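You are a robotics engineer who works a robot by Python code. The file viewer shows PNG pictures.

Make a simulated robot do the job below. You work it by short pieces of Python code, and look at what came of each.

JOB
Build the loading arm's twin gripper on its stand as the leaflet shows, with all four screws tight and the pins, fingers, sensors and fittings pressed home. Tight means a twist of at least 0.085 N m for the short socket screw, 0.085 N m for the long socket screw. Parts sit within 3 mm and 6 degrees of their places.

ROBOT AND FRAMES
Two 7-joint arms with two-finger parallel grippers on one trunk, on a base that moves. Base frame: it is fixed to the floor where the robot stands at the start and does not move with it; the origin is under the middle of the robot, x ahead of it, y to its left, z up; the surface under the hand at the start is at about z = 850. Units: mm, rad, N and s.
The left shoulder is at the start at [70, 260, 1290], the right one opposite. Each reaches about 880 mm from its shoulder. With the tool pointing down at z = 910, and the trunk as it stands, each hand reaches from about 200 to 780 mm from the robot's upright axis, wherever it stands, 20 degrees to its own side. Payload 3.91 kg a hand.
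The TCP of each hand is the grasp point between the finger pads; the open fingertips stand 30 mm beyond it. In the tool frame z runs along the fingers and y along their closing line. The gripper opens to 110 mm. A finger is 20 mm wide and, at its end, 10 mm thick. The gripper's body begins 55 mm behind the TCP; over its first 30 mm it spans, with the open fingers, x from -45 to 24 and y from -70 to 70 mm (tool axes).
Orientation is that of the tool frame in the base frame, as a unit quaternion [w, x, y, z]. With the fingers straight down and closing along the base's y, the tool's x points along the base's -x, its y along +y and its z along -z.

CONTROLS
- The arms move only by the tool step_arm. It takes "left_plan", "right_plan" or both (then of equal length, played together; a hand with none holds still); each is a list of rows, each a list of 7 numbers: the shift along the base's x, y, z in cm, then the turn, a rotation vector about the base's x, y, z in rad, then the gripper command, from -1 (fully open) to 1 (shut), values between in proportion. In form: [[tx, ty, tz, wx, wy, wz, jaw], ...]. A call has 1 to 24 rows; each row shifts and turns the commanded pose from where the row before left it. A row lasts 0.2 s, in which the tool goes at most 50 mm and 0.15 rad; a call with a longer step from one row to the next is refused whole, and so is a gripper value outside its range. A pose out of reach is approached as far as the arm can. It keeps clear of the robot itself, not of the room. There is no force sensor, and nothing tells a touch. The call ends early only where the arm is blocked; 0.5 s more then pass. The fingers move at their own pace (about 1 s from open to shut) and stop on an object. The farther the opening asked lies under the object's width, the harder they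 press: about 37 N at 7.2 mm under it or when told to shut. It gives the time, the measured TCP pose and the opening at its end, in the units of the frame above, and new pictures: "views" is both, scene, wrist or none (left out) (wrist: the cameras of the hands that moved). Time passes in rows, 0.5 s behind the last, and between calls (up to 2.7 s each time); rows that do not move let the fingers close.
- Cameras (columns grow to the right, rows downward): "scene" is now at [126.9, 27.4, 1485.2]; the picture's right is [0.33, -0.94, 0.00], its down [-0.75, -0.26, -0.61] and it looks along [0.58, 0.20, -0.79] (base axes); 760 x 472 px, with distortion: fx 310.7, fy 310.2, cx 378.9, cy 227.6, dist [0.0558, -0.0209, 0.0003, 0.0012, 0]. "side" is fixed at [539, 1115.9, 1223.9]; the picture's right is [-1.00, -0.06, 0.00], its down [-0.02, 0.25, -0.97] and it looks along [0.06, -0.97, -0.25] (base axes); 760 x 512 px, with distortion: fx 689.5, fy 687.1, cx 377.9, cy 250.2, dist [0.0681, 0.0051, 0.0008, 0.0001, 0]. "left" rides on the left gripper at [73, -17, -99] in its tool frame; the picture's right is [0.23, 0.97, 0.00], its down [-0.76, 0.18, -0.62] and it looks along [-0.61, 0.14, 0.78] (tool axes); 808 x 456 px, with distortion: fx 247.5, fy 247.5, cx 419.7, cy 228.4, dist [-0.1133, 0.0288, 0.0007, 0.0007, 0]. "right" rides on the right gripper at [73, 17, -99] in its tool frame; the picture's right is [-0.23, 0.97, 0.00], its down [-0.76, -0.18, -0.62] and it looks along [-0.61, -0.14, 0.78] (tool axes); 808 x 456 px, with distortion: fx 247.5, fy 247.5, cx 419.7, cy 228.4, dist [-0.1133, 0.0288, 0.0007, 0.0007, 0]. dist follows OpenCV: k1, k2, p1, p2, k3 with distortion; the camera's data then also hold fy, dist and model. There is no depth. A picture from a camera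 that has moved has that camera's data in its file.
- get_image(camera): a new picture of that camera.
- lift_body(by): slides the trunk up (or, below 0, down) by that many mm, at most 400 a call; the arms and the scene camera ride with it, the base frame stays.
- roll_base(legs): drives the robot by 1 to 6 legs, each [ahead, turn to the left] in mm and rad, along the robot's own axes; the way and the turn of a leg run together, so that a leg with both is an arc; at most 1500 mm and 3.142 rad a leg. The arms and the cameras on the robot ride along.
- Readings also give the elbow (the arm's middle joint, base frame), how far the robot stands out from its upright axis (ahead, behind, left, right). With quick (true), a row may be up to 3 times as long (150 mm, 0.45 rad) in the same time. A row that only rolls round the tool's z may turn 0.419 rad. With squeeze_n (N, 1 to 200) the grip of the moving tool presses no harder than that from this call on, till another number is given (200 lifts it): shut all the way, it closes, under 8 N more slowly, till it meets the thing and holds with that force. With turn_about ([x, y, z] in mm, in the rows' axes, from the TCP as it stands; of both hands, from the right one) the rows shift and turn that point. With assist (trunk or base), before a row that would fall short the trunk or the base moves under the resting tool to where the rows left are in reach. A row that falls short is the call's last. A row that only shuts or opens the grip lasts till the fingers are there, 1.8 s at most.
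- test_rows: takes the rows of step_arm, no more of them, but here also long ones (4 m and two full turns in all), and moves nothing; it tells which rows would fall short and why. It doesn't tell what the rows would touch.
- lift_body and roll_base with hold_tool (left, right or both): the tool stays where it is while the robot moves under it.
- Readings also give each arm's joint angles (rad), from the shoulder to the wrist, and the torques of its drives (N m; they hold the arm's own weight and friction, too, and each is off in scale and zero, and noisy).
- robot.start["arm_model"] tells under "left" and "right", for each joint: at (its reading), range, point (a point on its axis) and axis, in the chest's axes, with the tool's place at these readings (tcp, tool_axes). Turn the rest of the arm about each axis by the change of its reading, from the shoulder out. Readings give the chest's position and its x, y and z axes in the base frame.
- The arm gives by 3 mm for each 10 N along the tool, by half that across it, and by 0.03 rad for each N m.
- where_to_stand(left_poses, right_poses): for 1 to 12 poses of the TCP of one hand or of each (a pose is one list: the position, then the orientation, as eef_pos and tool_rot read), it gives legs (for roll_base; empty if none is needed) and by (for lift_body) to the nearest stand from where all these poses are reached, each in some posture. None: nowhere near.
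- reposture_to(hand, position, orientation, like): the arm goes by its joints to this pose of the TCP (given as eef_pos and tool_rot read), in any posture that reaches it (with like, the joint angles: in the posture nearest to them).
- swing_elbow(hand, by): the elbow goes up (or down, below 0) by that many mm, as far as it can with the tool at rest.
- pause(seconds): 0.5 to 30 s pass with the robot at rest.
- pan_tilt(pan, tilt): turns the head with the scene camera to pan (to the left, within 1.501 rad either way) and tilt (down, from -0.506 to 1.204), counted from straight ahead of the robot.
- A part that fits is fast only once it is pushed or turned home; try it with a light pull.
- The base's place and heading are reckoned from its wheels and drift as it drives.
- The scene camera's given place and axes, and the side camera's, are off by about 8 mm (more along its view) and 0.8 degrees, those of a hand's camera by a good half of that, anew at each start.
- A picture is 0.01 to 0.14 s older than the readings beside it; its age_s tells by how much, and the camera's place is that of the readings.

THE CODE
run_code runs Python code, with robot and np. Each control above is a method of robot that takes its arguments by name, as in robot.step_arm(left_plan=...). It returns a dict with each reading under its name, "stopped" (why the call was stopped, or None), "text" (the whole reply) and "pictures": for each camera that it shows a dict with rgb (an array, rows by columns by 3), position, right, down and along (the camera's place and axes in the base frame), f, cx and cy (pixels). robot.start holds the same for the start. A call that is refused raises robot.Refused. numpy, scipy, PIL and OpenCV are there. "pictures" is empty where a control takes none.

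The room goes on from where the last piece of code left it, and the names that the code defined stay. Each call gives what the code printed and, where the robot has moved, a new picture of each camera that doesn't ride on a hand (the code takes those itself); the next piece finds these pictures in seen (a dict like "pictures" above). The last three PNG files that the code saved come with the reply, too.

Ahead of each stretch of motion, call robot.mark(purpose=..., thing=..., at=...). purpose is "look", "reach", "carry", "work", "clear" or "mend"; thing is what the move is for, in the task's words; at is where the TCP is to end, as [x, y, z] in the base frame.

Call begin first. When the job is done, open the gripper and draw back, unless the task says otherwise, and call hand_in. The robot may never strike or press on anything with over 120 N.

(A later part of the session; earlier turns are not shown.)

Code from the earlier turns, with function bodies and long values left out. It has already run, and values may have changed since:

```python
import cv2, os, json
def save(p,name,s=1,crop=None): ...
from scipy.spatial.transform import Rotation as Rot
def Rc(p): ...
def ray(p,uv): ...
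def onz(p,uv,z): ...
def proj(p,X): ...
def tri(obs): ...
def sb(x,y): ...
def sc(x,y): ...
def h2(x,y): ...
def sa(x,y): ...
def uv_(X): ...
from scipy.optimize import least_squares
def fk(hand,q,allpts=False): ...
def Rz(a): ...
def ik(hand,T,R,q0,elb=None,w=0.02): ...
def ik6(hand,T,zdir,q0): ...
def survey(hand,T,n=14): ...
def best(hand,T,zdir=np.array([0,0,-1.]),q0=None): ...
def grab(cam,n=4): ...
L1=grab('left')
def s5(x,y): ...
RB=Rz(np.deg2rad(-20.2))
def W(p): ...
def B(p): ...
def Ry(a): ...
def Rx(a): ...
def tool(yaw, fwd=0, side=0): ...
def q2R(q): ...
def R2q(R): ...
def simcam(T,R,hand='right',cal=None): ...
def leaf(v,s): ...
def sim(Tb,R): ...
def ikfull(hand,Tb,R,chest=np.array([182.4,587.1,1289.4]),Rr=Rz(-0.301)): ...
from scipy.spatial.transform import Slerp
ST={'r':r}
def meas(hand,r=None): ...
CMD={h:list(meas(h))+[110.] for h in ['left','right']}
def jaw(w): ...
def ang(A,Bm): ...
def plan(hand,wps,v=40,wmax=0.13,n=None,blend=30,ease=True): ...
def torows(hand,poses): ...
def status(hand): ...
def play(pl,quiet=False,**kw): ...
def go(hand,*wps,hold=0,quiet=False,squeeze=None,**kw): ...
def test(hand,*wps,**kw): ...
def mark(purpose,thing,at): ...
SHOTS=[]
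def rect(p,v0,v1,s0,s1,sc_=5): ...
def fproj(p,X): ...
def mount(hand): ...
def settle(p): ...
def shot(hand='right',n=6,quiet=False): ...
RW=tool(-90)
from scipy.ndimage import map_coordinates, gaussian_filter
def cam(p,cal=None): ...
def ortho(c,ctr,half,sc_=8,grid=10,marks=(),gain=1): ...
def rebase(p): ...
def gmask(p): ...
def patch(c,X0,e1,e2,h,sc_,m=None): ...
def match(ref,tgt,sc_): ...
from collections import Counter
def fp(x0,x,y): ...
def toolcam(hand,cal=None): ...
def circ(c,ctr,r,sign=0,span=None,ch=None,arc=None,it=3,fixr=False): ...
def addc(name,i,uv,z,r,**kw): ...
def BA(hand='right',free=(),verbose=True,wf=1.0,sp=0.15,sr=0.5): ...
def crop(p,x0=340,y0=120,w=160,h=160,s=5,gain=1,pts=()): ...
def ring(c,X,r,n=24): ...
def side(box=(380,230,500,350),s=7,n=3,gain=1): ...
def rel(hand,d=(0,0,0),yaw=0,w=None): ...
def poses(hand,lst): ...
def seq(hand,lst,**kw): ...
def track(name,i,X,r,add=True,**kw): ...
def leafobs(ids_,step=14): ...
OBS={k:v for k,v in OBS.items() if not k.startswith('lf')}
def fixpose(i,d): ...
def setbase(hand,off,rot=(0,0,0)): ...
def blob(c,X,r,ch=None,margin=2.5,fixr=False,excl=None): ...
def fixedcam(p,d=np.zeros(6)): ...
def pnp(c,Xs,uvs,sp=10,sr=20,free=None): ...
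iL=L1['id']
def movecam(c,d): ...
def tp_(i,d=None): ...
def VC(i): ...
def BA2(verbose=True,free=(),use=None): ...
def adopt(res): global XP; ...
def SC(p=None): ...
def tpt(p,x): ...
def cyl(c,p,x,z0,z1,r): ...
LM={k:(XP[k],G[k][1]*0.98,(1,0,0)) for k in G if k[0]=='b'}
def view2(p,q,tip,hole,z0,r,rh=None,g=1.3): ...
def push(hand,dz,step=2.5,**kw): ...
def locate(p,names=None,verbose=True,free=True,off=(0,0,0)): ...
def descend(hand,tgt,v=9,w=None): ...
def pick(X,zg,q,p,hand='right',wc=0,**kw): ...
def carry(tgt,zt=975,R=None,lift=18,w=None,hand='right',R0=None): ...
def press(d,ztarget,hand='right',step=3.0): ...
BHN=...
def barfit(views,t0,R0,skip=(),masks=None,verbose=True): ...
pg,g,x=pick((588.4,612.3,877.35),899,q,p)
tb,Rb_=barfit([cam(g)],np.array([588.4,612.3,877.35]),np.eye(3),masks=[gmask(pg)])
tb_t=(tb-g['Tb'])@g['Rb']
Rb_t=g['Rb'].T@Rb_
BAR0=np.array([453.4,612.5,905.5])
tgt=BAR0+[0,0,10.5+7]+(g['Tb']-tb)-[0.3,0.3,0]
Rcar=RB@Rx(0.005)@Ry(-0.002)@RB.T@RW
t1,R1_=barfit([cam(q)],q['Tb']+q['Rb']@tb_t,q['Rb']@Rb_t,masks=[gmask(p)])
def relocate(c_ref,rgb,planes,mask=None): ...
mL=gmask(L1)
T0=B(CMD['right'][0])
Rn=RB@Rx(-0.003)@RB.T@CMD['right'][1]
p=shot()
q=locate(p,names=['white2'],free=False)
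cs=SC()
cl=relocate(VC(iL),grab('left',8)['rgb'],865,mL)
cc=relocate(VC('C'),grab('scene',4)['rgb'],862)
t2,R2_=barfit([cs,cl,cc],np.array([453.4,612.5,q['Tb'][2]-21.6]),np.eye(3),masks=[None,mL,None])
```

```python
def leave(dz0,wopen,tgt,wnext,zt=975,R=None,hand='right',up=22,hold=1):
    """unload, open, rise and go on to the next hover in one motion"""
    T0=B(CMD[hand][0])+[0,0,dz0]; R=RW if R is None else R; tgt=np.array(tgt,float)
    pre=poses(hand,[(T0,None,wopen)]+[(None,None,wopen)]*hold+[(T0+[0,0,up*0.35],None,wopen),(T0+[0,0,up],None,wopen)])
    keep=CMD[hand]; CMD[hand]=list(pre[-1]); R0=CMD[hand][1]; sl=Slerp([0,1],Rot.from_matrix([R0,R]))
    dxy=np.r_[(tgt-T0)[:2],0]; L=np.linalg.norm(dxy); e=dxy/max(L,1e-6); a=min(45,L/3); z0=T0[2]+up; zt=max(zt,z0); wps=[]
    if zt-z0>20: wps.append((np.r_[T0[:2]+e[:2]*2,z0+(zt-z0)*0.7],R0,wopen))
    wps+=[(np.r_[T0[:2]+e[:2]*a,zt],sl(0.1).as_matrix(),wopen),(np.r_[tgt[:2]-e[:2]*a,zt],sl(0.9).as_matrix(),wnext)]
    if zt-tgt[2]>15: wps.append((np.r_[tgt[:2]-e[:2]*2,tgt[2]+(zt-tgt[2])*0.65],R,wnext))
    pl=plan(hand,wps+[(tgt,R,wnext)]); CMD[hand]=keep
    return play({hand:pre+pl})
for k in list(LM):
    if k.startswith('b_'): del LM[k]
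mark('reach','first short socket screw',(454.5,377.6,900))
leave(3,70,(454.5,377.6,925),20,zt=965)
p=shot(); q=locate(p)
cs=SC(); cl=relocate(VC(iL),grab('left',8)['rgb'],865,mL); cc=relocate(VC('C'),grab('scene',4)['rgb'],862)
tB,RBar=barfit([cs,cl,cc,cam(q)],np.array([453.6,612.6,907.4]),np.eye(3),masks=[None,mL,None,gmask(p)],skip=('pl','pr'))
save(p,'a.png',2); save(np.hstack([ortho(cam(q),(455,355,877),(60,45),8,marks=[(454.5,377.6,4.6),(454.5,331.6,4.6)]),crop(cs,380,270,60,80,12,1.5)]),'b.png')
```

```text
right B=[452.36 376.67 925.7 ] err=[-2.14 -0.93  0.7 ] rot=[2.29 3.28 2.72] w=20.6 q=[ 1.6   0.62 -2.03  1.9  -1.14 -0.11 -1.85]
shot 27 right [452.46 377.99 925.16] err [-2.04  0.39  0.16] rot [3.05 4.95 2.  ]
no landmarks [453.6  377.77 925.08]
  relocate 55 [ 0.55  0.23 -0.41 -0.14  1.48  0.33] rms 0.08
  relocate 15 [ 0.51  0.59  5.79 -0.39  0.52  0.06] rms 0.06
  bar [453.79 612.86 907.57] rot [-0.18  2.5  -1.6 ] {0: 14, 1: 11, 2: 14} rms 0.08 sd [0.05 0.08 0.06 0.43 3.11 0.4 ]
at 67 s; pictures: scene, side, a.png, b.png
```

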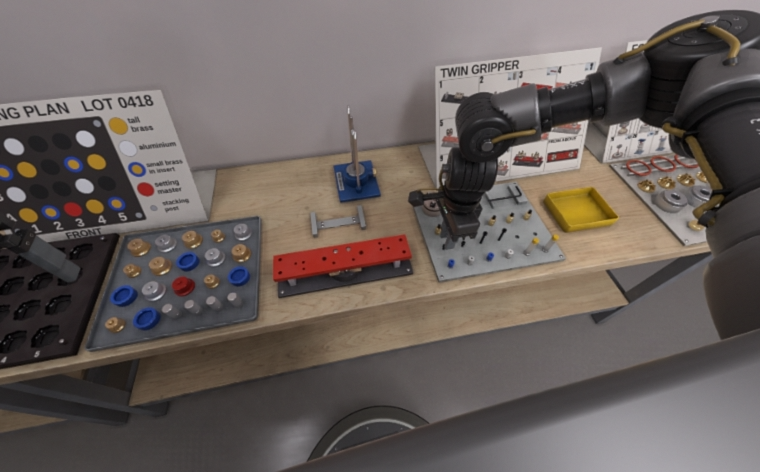

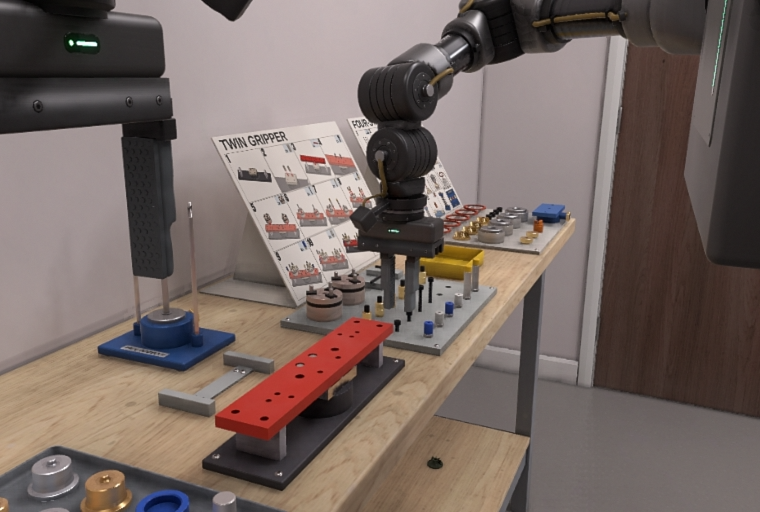

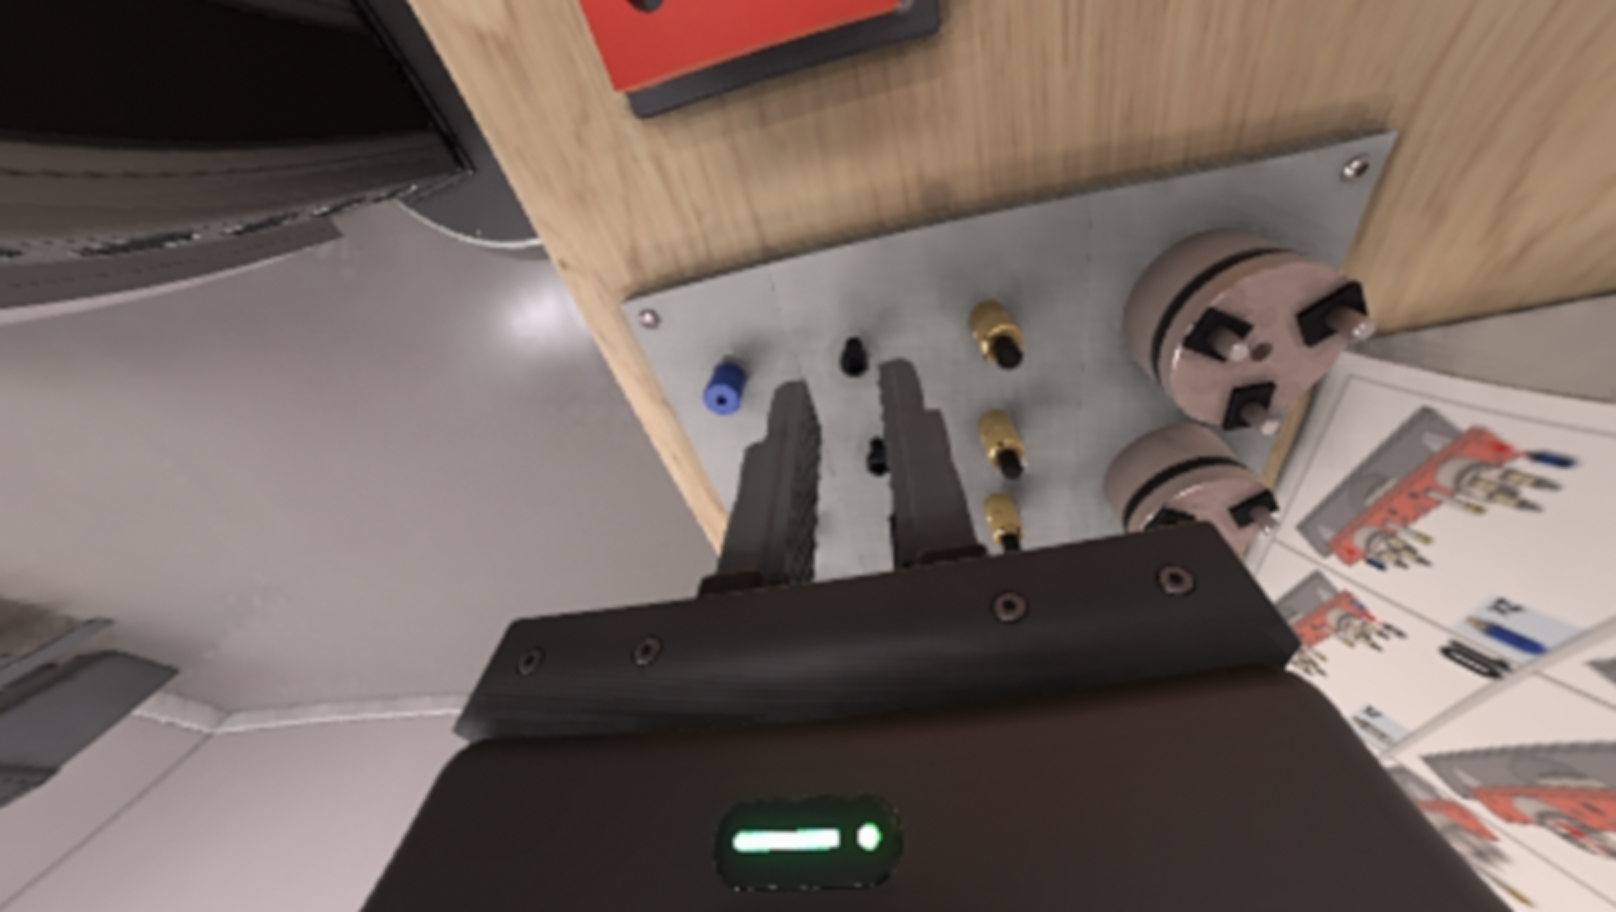

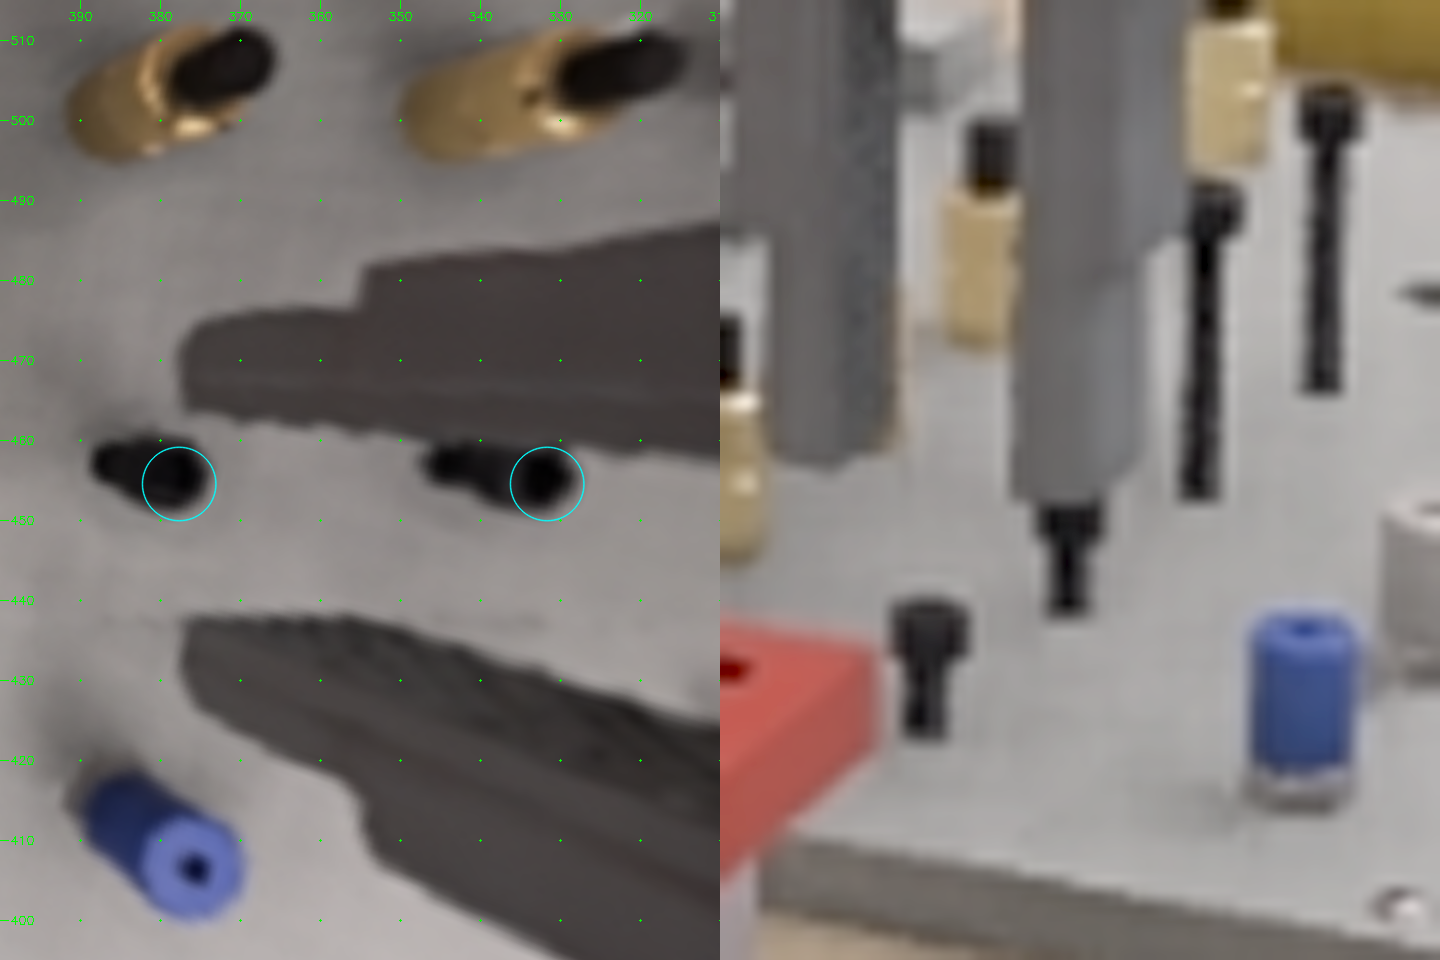

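```python
def setbar(t,R,skip=()):
    for k,(u,v,r_) in BHN.items():
        OBS.pop('m_'+k,None)
        if k in skip: LM.pop('m_'+k,None)
        else: LM['m_'+k]=(t+R@[u,v,0],r_,(1,0,0))
RBar=Rz(-0.0016); setbar(tB,RBar,skip=('pl','pr'))
def sil(c,prof,X,Rm,box,ss=4):
    im=np.zeros(((box[3]-box[1])*ss,(box[2]-box[0])*ss),np.uint8); th=np.linspace(0,2*np.pi,32,endpoint=False); D_=np.c_[np.cos(th),np.sin(th)]
    for r_,z0,z1 in prof:
        P_=np.vstack([np.c_[r_*D_,np.full(32,z)] for z in (z0,z1)])@Rm.T+X
        uv=((fproj(c,P_)-box[:2]+.5)*ss-.5)*64; h=cv2.convexHull(uv.astype(np.int32)); cv2.fillConvexPoly(im,h,255,cv2.LINE_AA,6)
    return gaussian_filter(cv2.resize(im,None,fx=1/ss,fy=1/ss,interpolation=cv2.INTER_AREA)/255.,0.7)
def outline(c,prof,X,Rm=np.eye(3)):
    out=[]; th=np.linspace(0,2*np.pi,14,endpoint=False); D_=np.c_[np.cos(th),np.sin(th)]
    for r_,z0,z1 in prof:
        for z in (z0,z1): out.append(fproj(c,np.c_[r_*D_,np.full(14,z)]@Rm.T+X))
    return out
def silfit(views,proff,X0,par0=(),Rm=np.eye(3),ch=None,sig=(3,3,3),psig=2):
    X0=np.array(X0,float); dat=[]
    for c in views:
        uv=np.vstack(outline(c,proff(*par0),X0,Rm)); box=np.r_[np.floor(uv.min(0))-4,np.ceil(uv.max(0))+5].astype(int)
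        I=c['rgb'][box[1]:box[3],box[0]:box[2]].astype(float); I=I.mean(2) if ch is None else I@np.array(ch,float)
        s0=sil(c,proff(*par0),X0,Rm,box); keep=cv2.dilate((s0>0.5).astype(np.uint8),np.ones((7,7)))>0
        if 'mask' in c: keep&=c['mask'][box[1]:box[3],box[0]:box[2]]>0
        yy,xx=np.mgrid[:I.shape[0],:I.shape[1]]; dat.append((c,box,I[keep],keep,xx[keep],yy[keep]))
    def f(x):
        out=[]
        for c,box,I,keep,xx,yy in dat:
            s=sil(c,proff(*(np.array(par0)+x[3:])),X0+x[:3],Rm,box)[keep]; A=np.c_[s,1-s,(1-s)*xx,(1-s)*yy]; co=np.linalg.lstsq(A,I,rcond=None)[0]; out.append((A@co-I)/8)
        return np.concatenate(out+[x[:3]/np.array(sig),x[3:]/psig])
    x=np.zeros(3+len(par0))
    for it in range(8):
        r0=f(x); J=np.array([(f(x+0.15*e)-f(x-0.15*e))/0.3 for e in np.eye(len(x))]).T; w=1/(1+(r0/2)**2)**0.5
        dx=-np.linalg.lstsq(J*w[:,None],r0*w,rcond=None)[0]; x+=np.clip(dx,-1,1)
        if np.abs(dx).max()<0.02: break
    return X0+x[:3],np.array(par0)+x[3:],np.sqrt(np.mean(r0**2))*8
cS0=VC('S')
for nm,X_,h in [('ss1',(454.5,377.6,875.5),15.2),('ss2',(454.5,331.6,875.5),15.2),('ls1',(454.5,285.6,901.4),41.1),('ls2',(454.5,239.6,901.4),41.1)]:
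    print(nm,silfit([cS0],lambda rh,hh,rs,h:[(rh,0,-hh),(rs,-hh,-h)],X_,(4.25,5,2.5,h),sig=(3,0.05,3)))
LM['blue1']=(np.array([407.3,377.7,881.2]),1.6,(0,0,1),dict(sign=1)); LM['white1']=(np.array([407.25,331.7,881.1]),6.15,None,dict(sign=-1))
q=locate(p)
SSP=lambda:[(4.3,0,-5),(2.5,-5,-15.2)]
print(silfit([cam(q)],SSP,(454.5,377.6,875.5),sig=(3,3,0.05)),silfit([cam(q),cS0],SSP,(454.5,377.6,875.5)))
```

```text
ss1 (array([454.84, 377.61, 875.74]), array([ 4.45,  4.69,  2.4 , 15.31]), np.float64(7.25999461296879))
ss2 (array([454.68, 331.6 , 875.84]), array([ 4.16,  5.25,  2.35, 15.49]), np.float64(5.77771457034549))
ls1 (array([454.53, 285.6 , 902.58]), array([ 4.26,  5.56,  2.  , 42.09]), np.float64(13.03424101134935))
ls2 (array([454.46, 239.6 , 903.6 ]), array([ 4.06,  6.84,  1.93, 43.38]), np.float64(19.67292339619463))
  true [452.95 377.76 925.3 ] true-cmd [-1.55  0.16  0.3 ] corr [ 0.48 -0.24  0.14 -0.    0.13  0.  ] n 1 ['blue1'] rms 0.06
(array([454.73, 377.9 , 875.56]), array([], dtype=float64), np.float64(10.031479353454435)) (array([454.76, 378.09, 876.01]), array([], dtype=float64), np.float64(9.288349240761987))
at 67 s; pictures: none, as the robot has not moved
```

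```python
X_=np.array([454.75,377.9,875.8]); off=q['Tb']-B(p['cmd'][0])
seq('right',descend('right',(X_[0]-0.7*off[0],X_[1]-0.5*off[1],901.4),w=16))
p=shot(); q=locate(p)
Xs,_,e=silfit([dict(cam(q),mask=gmask(p)|1)],SSP,X_,sig=(3,3,0.05)); print(Xs,(Xs-q['Tb'])@q['Rb'])
def fing(c,q,w):
    return [fproj(c,tpt(q,(x,s*(w/2+y),30))) for x in (-9.2,9.2) for s in (1,-1) for y in (0,3,6)]
cs=SC(); u=fproj(cs,X_)
save(np.hstack([crop(cs,int(u[0])-28,int(u[1])-40,56,70,12,1.5,outline(cs,SSP(),X_)+fing(cs,q,p['w'])),crop(p,392,160,60,70,12,1.5,outline(cam(q),SSP(),X_))]),'a.png')
```

```text
right B=[455.18 377.7  901.4 ] err=[-0.66 -0.12  0.  ] rot=[2.29 3.28 2.72] w=15.5 q=[ 1.55  0.61 -2.04  1.84 -1.11 -0.14 -1.89]
shot 28 right [455.91 377.81 901.05] err [ 0.08 -0.01 -0.35] rot [3.28 5.37 2.04]
  true [455.19 378.47 901.16] true-cmd [-0.65  0.65 -0.24] corr [-0.73  0.67  0.1   0.06  0.05 -0.14] n 1 ['blue1'] rms 0.10
[454.57 377.86 875.85] [-0.7  -0.48 25.31]
at 68 s; pictures: scene, side, a.png
```

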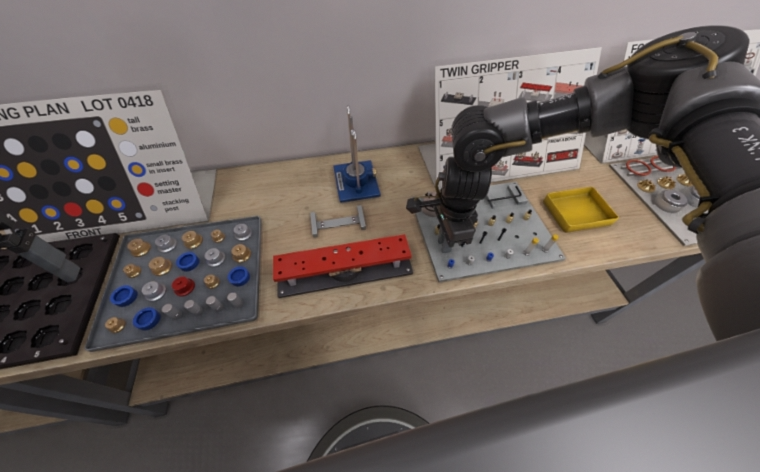

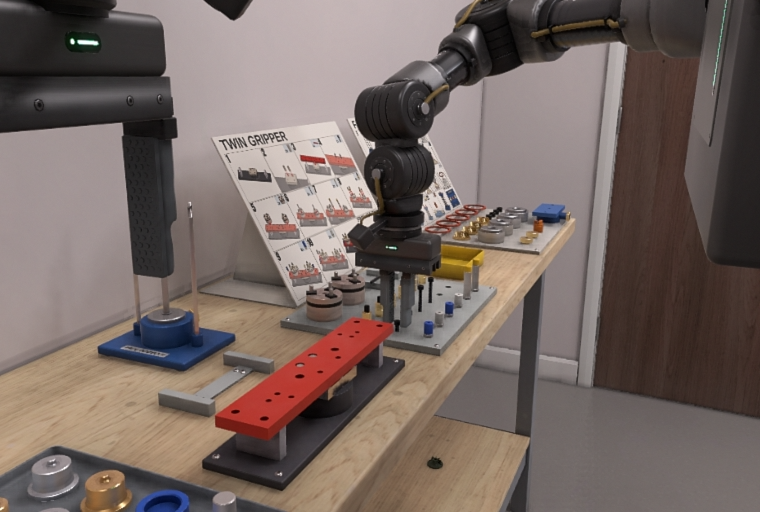

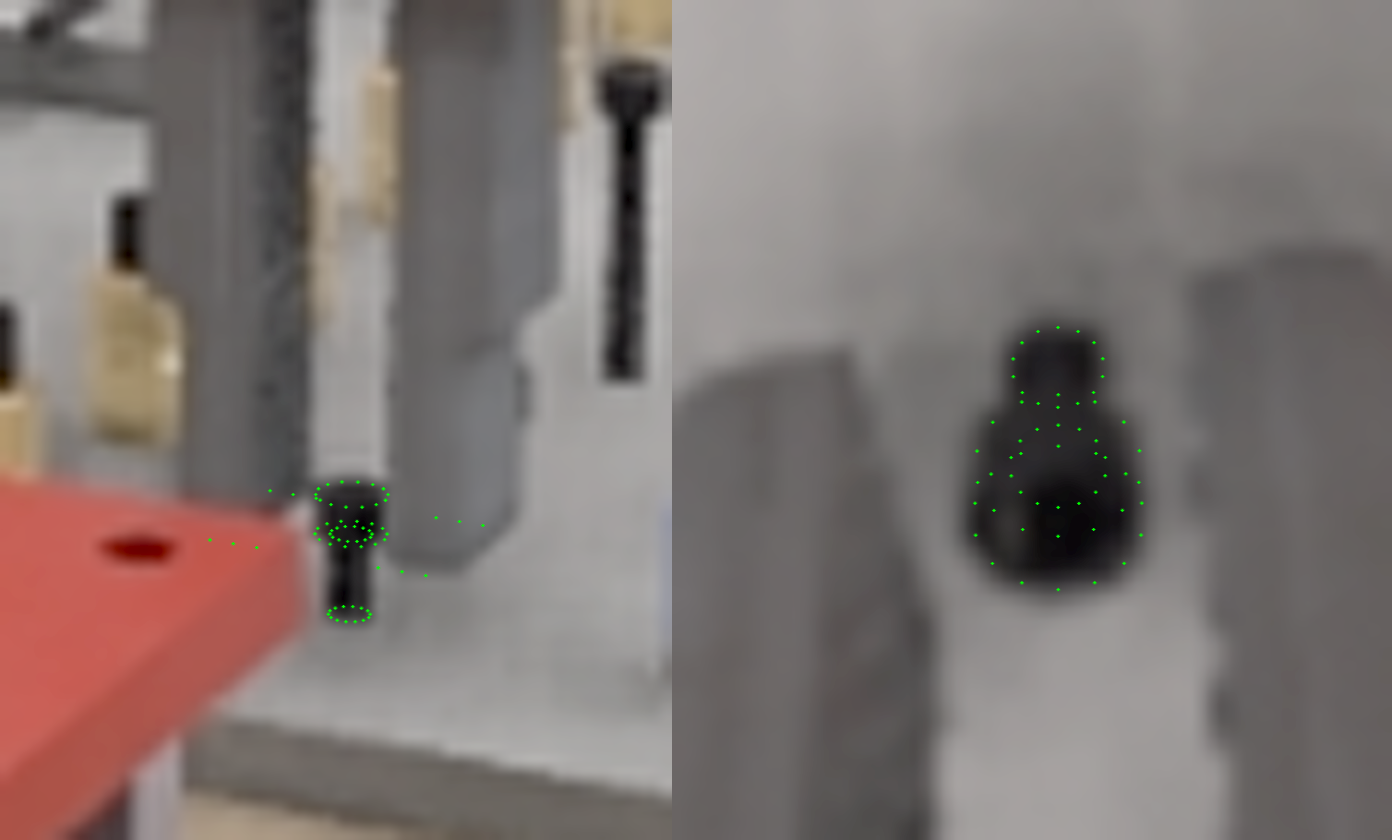

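```python
seq('right',[rel('right',(-0.4,-0.5,0.3)),(None,None,0)])
pg=shot(); g=locate(pg,free=False); x=(X_-g['Tb'])@g['Rb']; print(x)
tip=np.array([x[0],0,x[2]+21.3]); hole=LM['m_scr'][0]; print(hole)
mark('carry','first short socket screw',(hole[0],hole[1],940))
carry((hole[0]-0.2,hole[1]-tip[0]-0.3,hole[2]+tip[2]+6),zt=975)
p=shot(); q=locate(p); print('tip-hole',tpt(q,tip)-hole)
def view3(p,q,top,prof,hole,rh,g=1.5,dy=45):
    cs=SC(); u=fproj(cs,hole); c=cam(q); Rm=q['Rb']@np.diag([1,-1,-1.]); X_=tpt(q,top)
    return np.hstack([crop(cs,int(u[0])-28,int(u[1])-dy,56,70,12,1.3,outline(cs,prof,X_,Rm)+[ring(cs,hole,rh,16)]),crop(p,392,160,60,70,12,g,outline(c,prof,X_,Rm)+[ring(c,hole,rh,16)])])
top=np.array([x[0],0,x[2]]); SSF=[(4.25,0,-5),(2.4,-5,-21.3)]
save(view3(p,q,top,SSF,hole,3.25),'a.png')
```

```text
right B=[455.7  375.98 902.  ] err=[ 0.27 -1.34  0.3 ] rot=[2.29 3.28 2.72] w=8.1 q=[ 1.55  0.61 -2.04  1.84 -1.11 -0.14 -1.89]
shot 29 right [456.29 377.84 899.47] err [ 0.85  0.52 -2.23] rot [2.8  4.21 4.79]
  true [454.9  377.4  900.53] true-cmd [-0.53  0.08 -1.17] corr [-1.38 -0.44  1.06 -0.02  0.14  0.04] n 1 ['blue1'] rms 0.08
[ 0.43 -0.04 24.73]
[439.75 591.88 907.57]
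right B=[438.93 591.86 960.4 ] err=[-0.63  0.71  0.79] rot=[0.65 4.43 2.72] w=8.1 q=[ 1.65  0.08 -1.96  1.73 -1.18  0.02 -1.46]
shot 30 right [441.42 591.88 959.15] err [ 1.87  0.73 -0.45] rot [4.58 5.14 4.46]
  true [440.19 591.53 958.52] true-cmd [ 0.63  0.37 -1.09] corr [-1.23 -0.36 -0.64 -0.08 -0.01 -0.1 ] n 2 ['m_sl', 'm_scl'] rms 0.13
tip-hole [0.2  0.28 4.91]
at 72 s; pictures: scene, side, a.png
```

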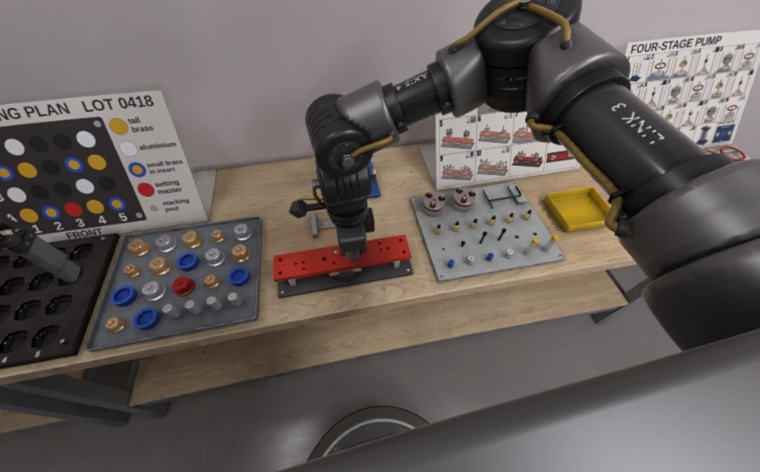

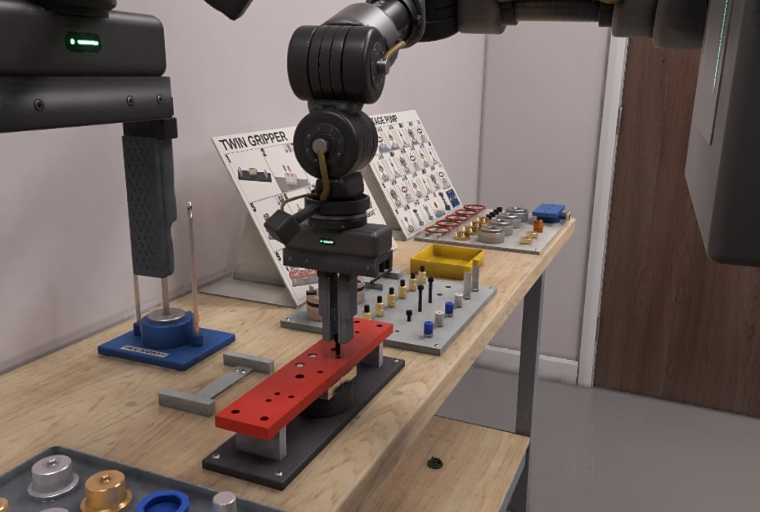

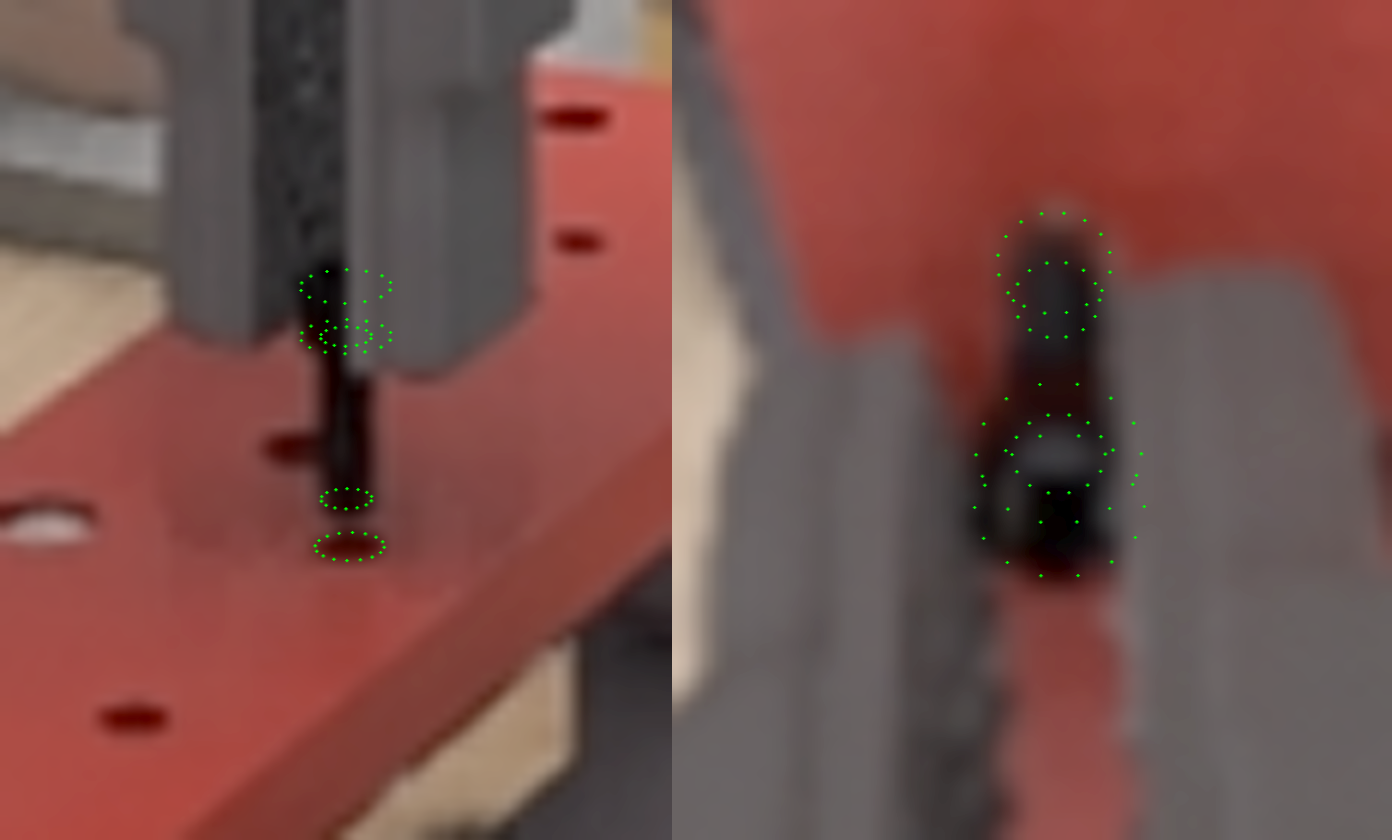

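```python
def setbar(t,R,skip=()):
    for k,(u,v,r_) in BHN.items():
        if k in skip: LM.pop('m_'+k,None)
        else: LM['m_'+k]=(t+R@[u,v,0],r_,(1,-1,0))
setbar(tB,RBar,skip=('scr',))
q=locate(p); e=tpt(q,tip)-hole; print(e)
mark('work','first short socket screw',(hole[0],hole[1],938))
T0=B(CMD['right'][0])
seq('right',[(T0+[-e[0],-e[1],-dz],None,None) for dz in (2,5,8,11,14,17,19)])
p=shot(); q=locate(p,free=False); print('head underside above bar',tpt(q,top)[2]-5-hole[2],ST['r']['right_joint torques'])
save(view3(p,q,top,SSF[:1],hole,3.25),'a.png'); print(ST['r']['text'].split('\n')[13])
```

```text
true [440.25 591.61 959.25] true-cmd [ 0.7   0.45 -0.36] corr [-1.17 -0.28  0.1   0.13  0.11  0.47] n 4 ['m_sl', 'm_scl', 'm_pl', 'm_pr'] rms 0.11
[0.25 0.37 5.65]
right B=[439.63 591.7  945.1 ] err=[0.33 0.91 4.49] rot=[2.29 3.28 2.72] w=8.1 q=[ 1.62  0.08 -1.98  1.71 -1.16  0.   -1.48]
shot 31 right [438.36 590.85 943.89] err [-0.94  0.06  3.29] rot [5.51 5.36 2.23]
  true [439.6  590.85 943.4 ] true-cmd [0.31 0.06 2.79] corr [ 1.25  0.   -0.49 -0.05 -0.04  0.7 ] n 4 ['m_sl', 'm_scl', 'm_pl', 'm_pr'] rms 0.11
head underside above bar 6.094054109700096 [18.33, 0.35, 6.26, -0.06, 0.18, -0.41, -0.1]
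right joints allow a turn about the tool's z of: [4.538, -1.745]
at 74 s; pictures: scene, side, a.png
```

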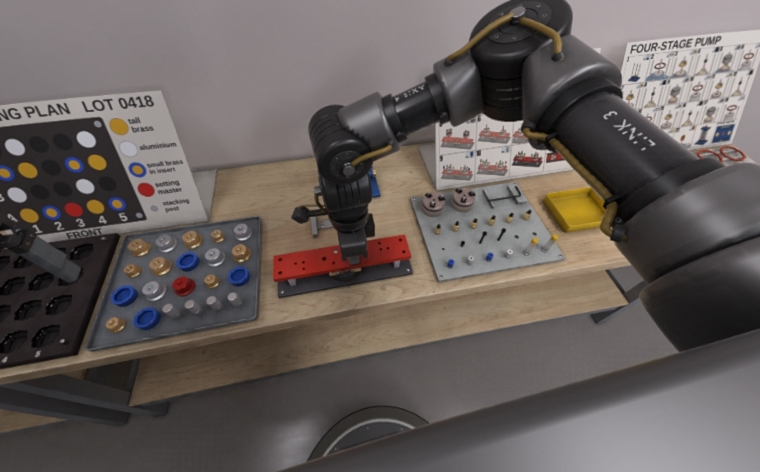

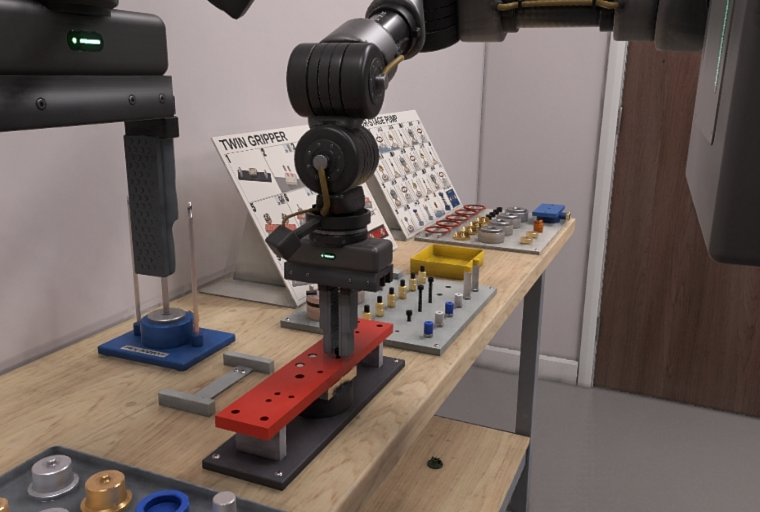

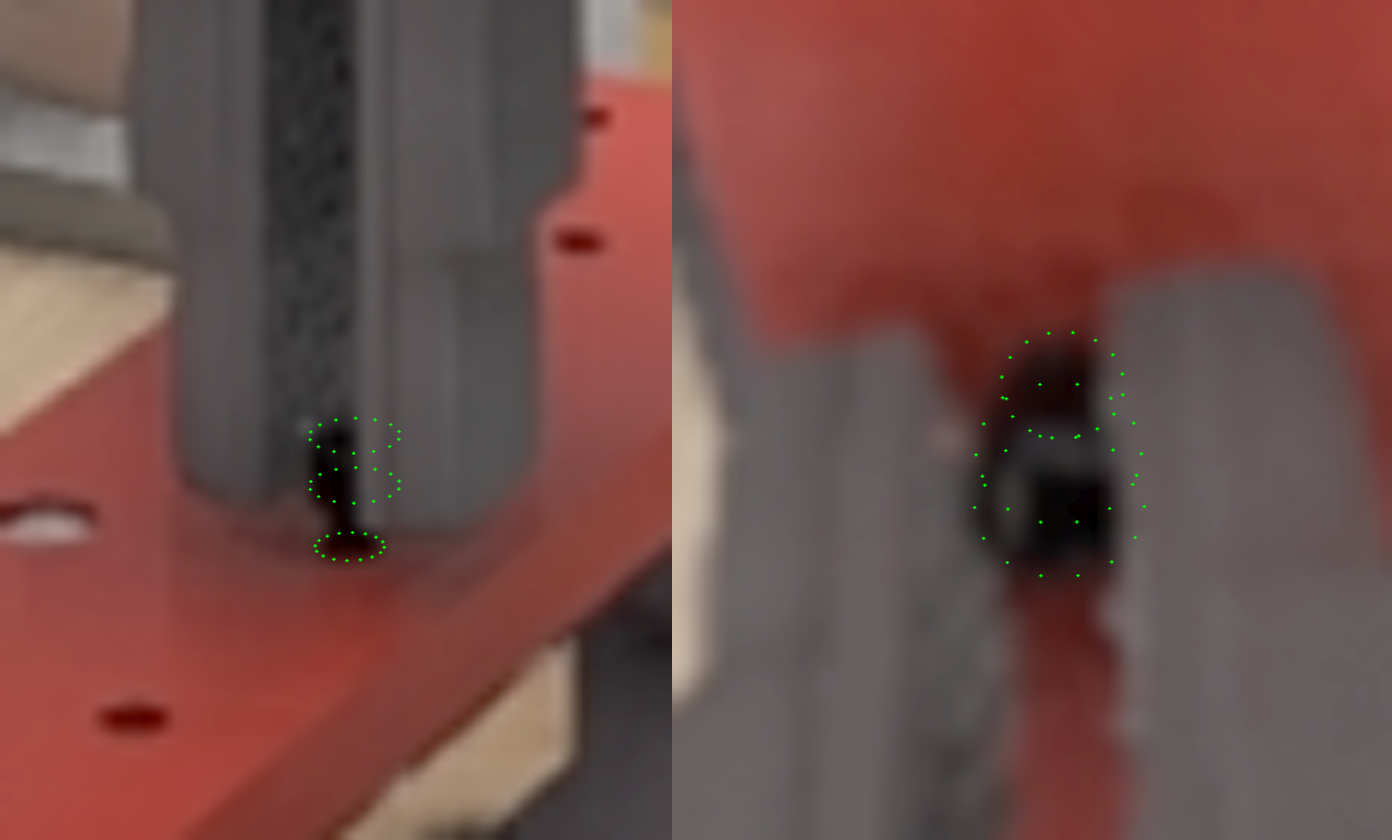

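```python
def spin(hand,deg,w=None,dxyz=(0,0,0),step=0.40,start=None):
    T,R,w0=start or CMD[hand]; a=np.deg2rad(deg); n=max(1,int(np.ceil(abs(a)/step)))
    return [(T+W(dxyz)*(k+1)/n,Rz(a*(k+1)/n)@R,w0 if w is None else w) for k in range(n)]
print(robot.test_rows(right_plan=torows('right',spin('right',-245)))['text'])
print(robot.test_rows(right_plan=torows('right',spin('right',-245,dxyz=(0,0,-0.5))))['text'])
play({'right':spin('right',-245)})
p=shot(); q=locate(p,free=False); print('head underside above bar',tpt(q,top)[2]-5-hole[2],ST['r']['right_joint torques'])
save(view3(p,q,top,SSF[:1],hole,3.25),'a.png'); print(ST['r']['text'].split('\n')[13])
```

```text
every row is in reach
every row is in reach
right B=[439.51 592.61 942.9 ] err=[0.21 1.82 2.29] rot=[-3.69 -1.54 -1.74] w=8.1 q=[ 1.57  0.09 -1.89  1.69 -1.25 -0.04  2.78]
shot 32 right [440.42 592.23 942.32] err [1.13 1.44 1.72] rot [-3.52  0.3  -2.55]
  true [439.84 591.93 942.18] true-cmd [0.54 1.14 1.57] corr [-0.59 -0.3  -0.14 -0.71  0.56 -1.86] n 12  rms 0.31
head underside above bar 4.876066494133397 [20.11, 1.97, 6.86, 0.72, -0.58, 0.08, -0.19]
right joints allow a turn about the tool's z of: [0.175, -5.934]
at 77 s; pictures: scene, side, a.png
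```

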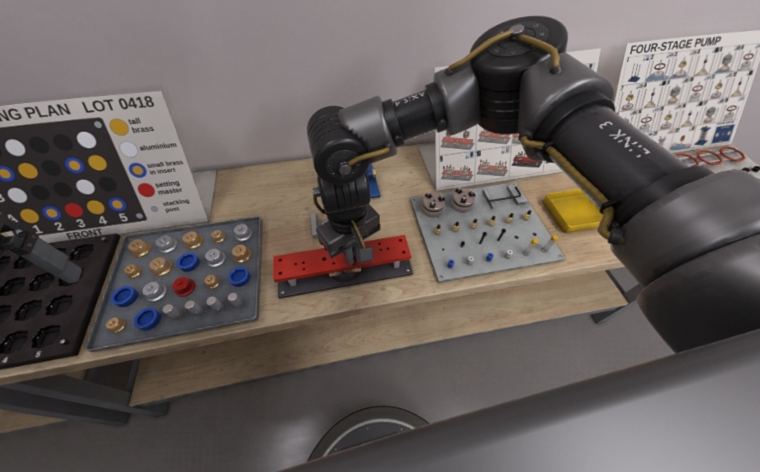

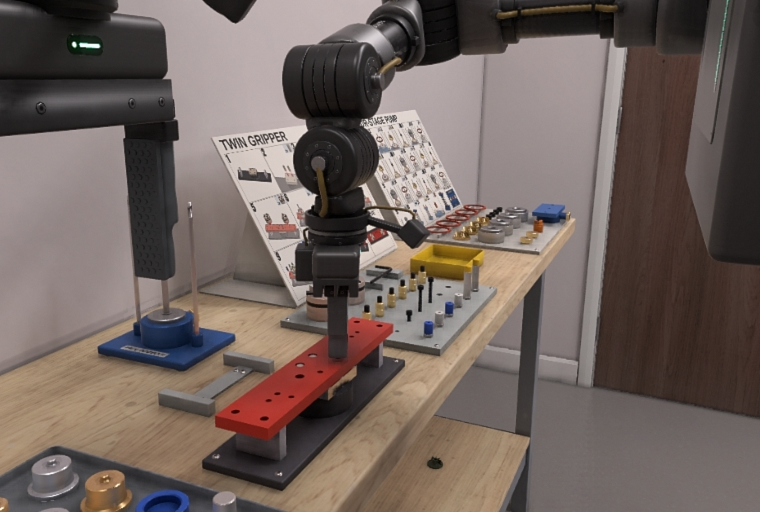

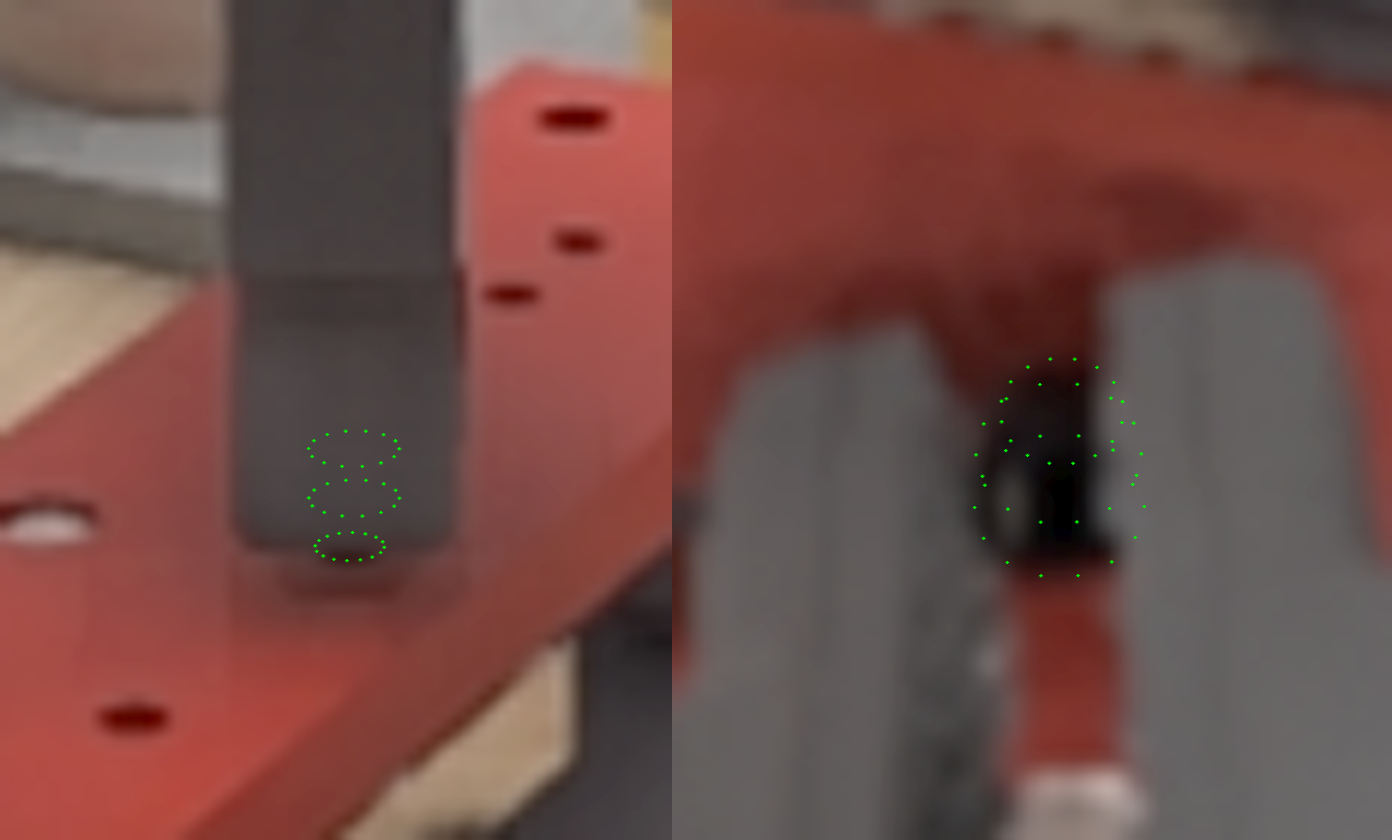

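```python
def stroke(zgrip,deg=325,back=325,pitch=0.8,xy=None,wopen=15,hand='right',dz=None):
    T,R,w=CMD[hand]; Tb=B(T); t=np.r_[Tb[:2] if xy is None else xy,zgrip]
    a=[(W([*Tb[:2],max(zgrip,Tb[2])]),R,wopen),(W([*Tb[:2],max(zgrip,Tb[2])]),R,wopen)]
    a+=spin(hand,back,dxyz=t-B(a[-1][0]),start=a[-1]); a+=[a[-1],(a[-1][0],a[-1][1],0)]
    play({hand:a},quiet=True)
    play({hand:spin(hand,-deg,dxyz=(0,0,-pitch*deg/360 if dz is None else dz))},quiet=True)
def after(hand='right'):
    p=shot(hand,quiet=True); q=locate(p,free=False,verbose=False); r=ST['r']
    print('true',q['Tb'],'cmd',B(CMD[hand][0]),'rotlag',1000*B(Rot.from_matrix(p['R']@CMD[hand][1].T).as_rotvec()),'tq',r[hand+'_joint torques'],'w',r[hand+'_width'],'q7',r[hand+'_joint angles'][6]); return p,q
def headz(hole,z0,prof=[(4.3,0,-5)]):
    pass
ax=hole[:2]-[0.3,0.4]
stroke(943.2,xy=ax); p,q=after()
stroke(942.4,xy=ax); p,q=after()
save(np.hstack([crop(SHOTS[i],392,160,60,70,10,1.8) for i in (-3,-2,-1)]),'a.png')
```

```text
true [439.51 591.89 941.93] cmd [439.45 591.48 942.48] rotlag [ 0.35 -4.28 -1.  ] tq [22.86, 2.01, 8.12, -0.42, -0.76, -0.23, -0.36] w 8.9 q7 2.793
true [440.09 592.1  941.1 ] cmd [439.45 591.48 941.68] rotlag [-3.83 -0.15 -3.89] tq [24.65, 2.33, 8.35, 0.84, -1.36, 0.08, -0.2] w 8.3 q7 2.787
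at 94 s; pictures: scene, side, a.png
```

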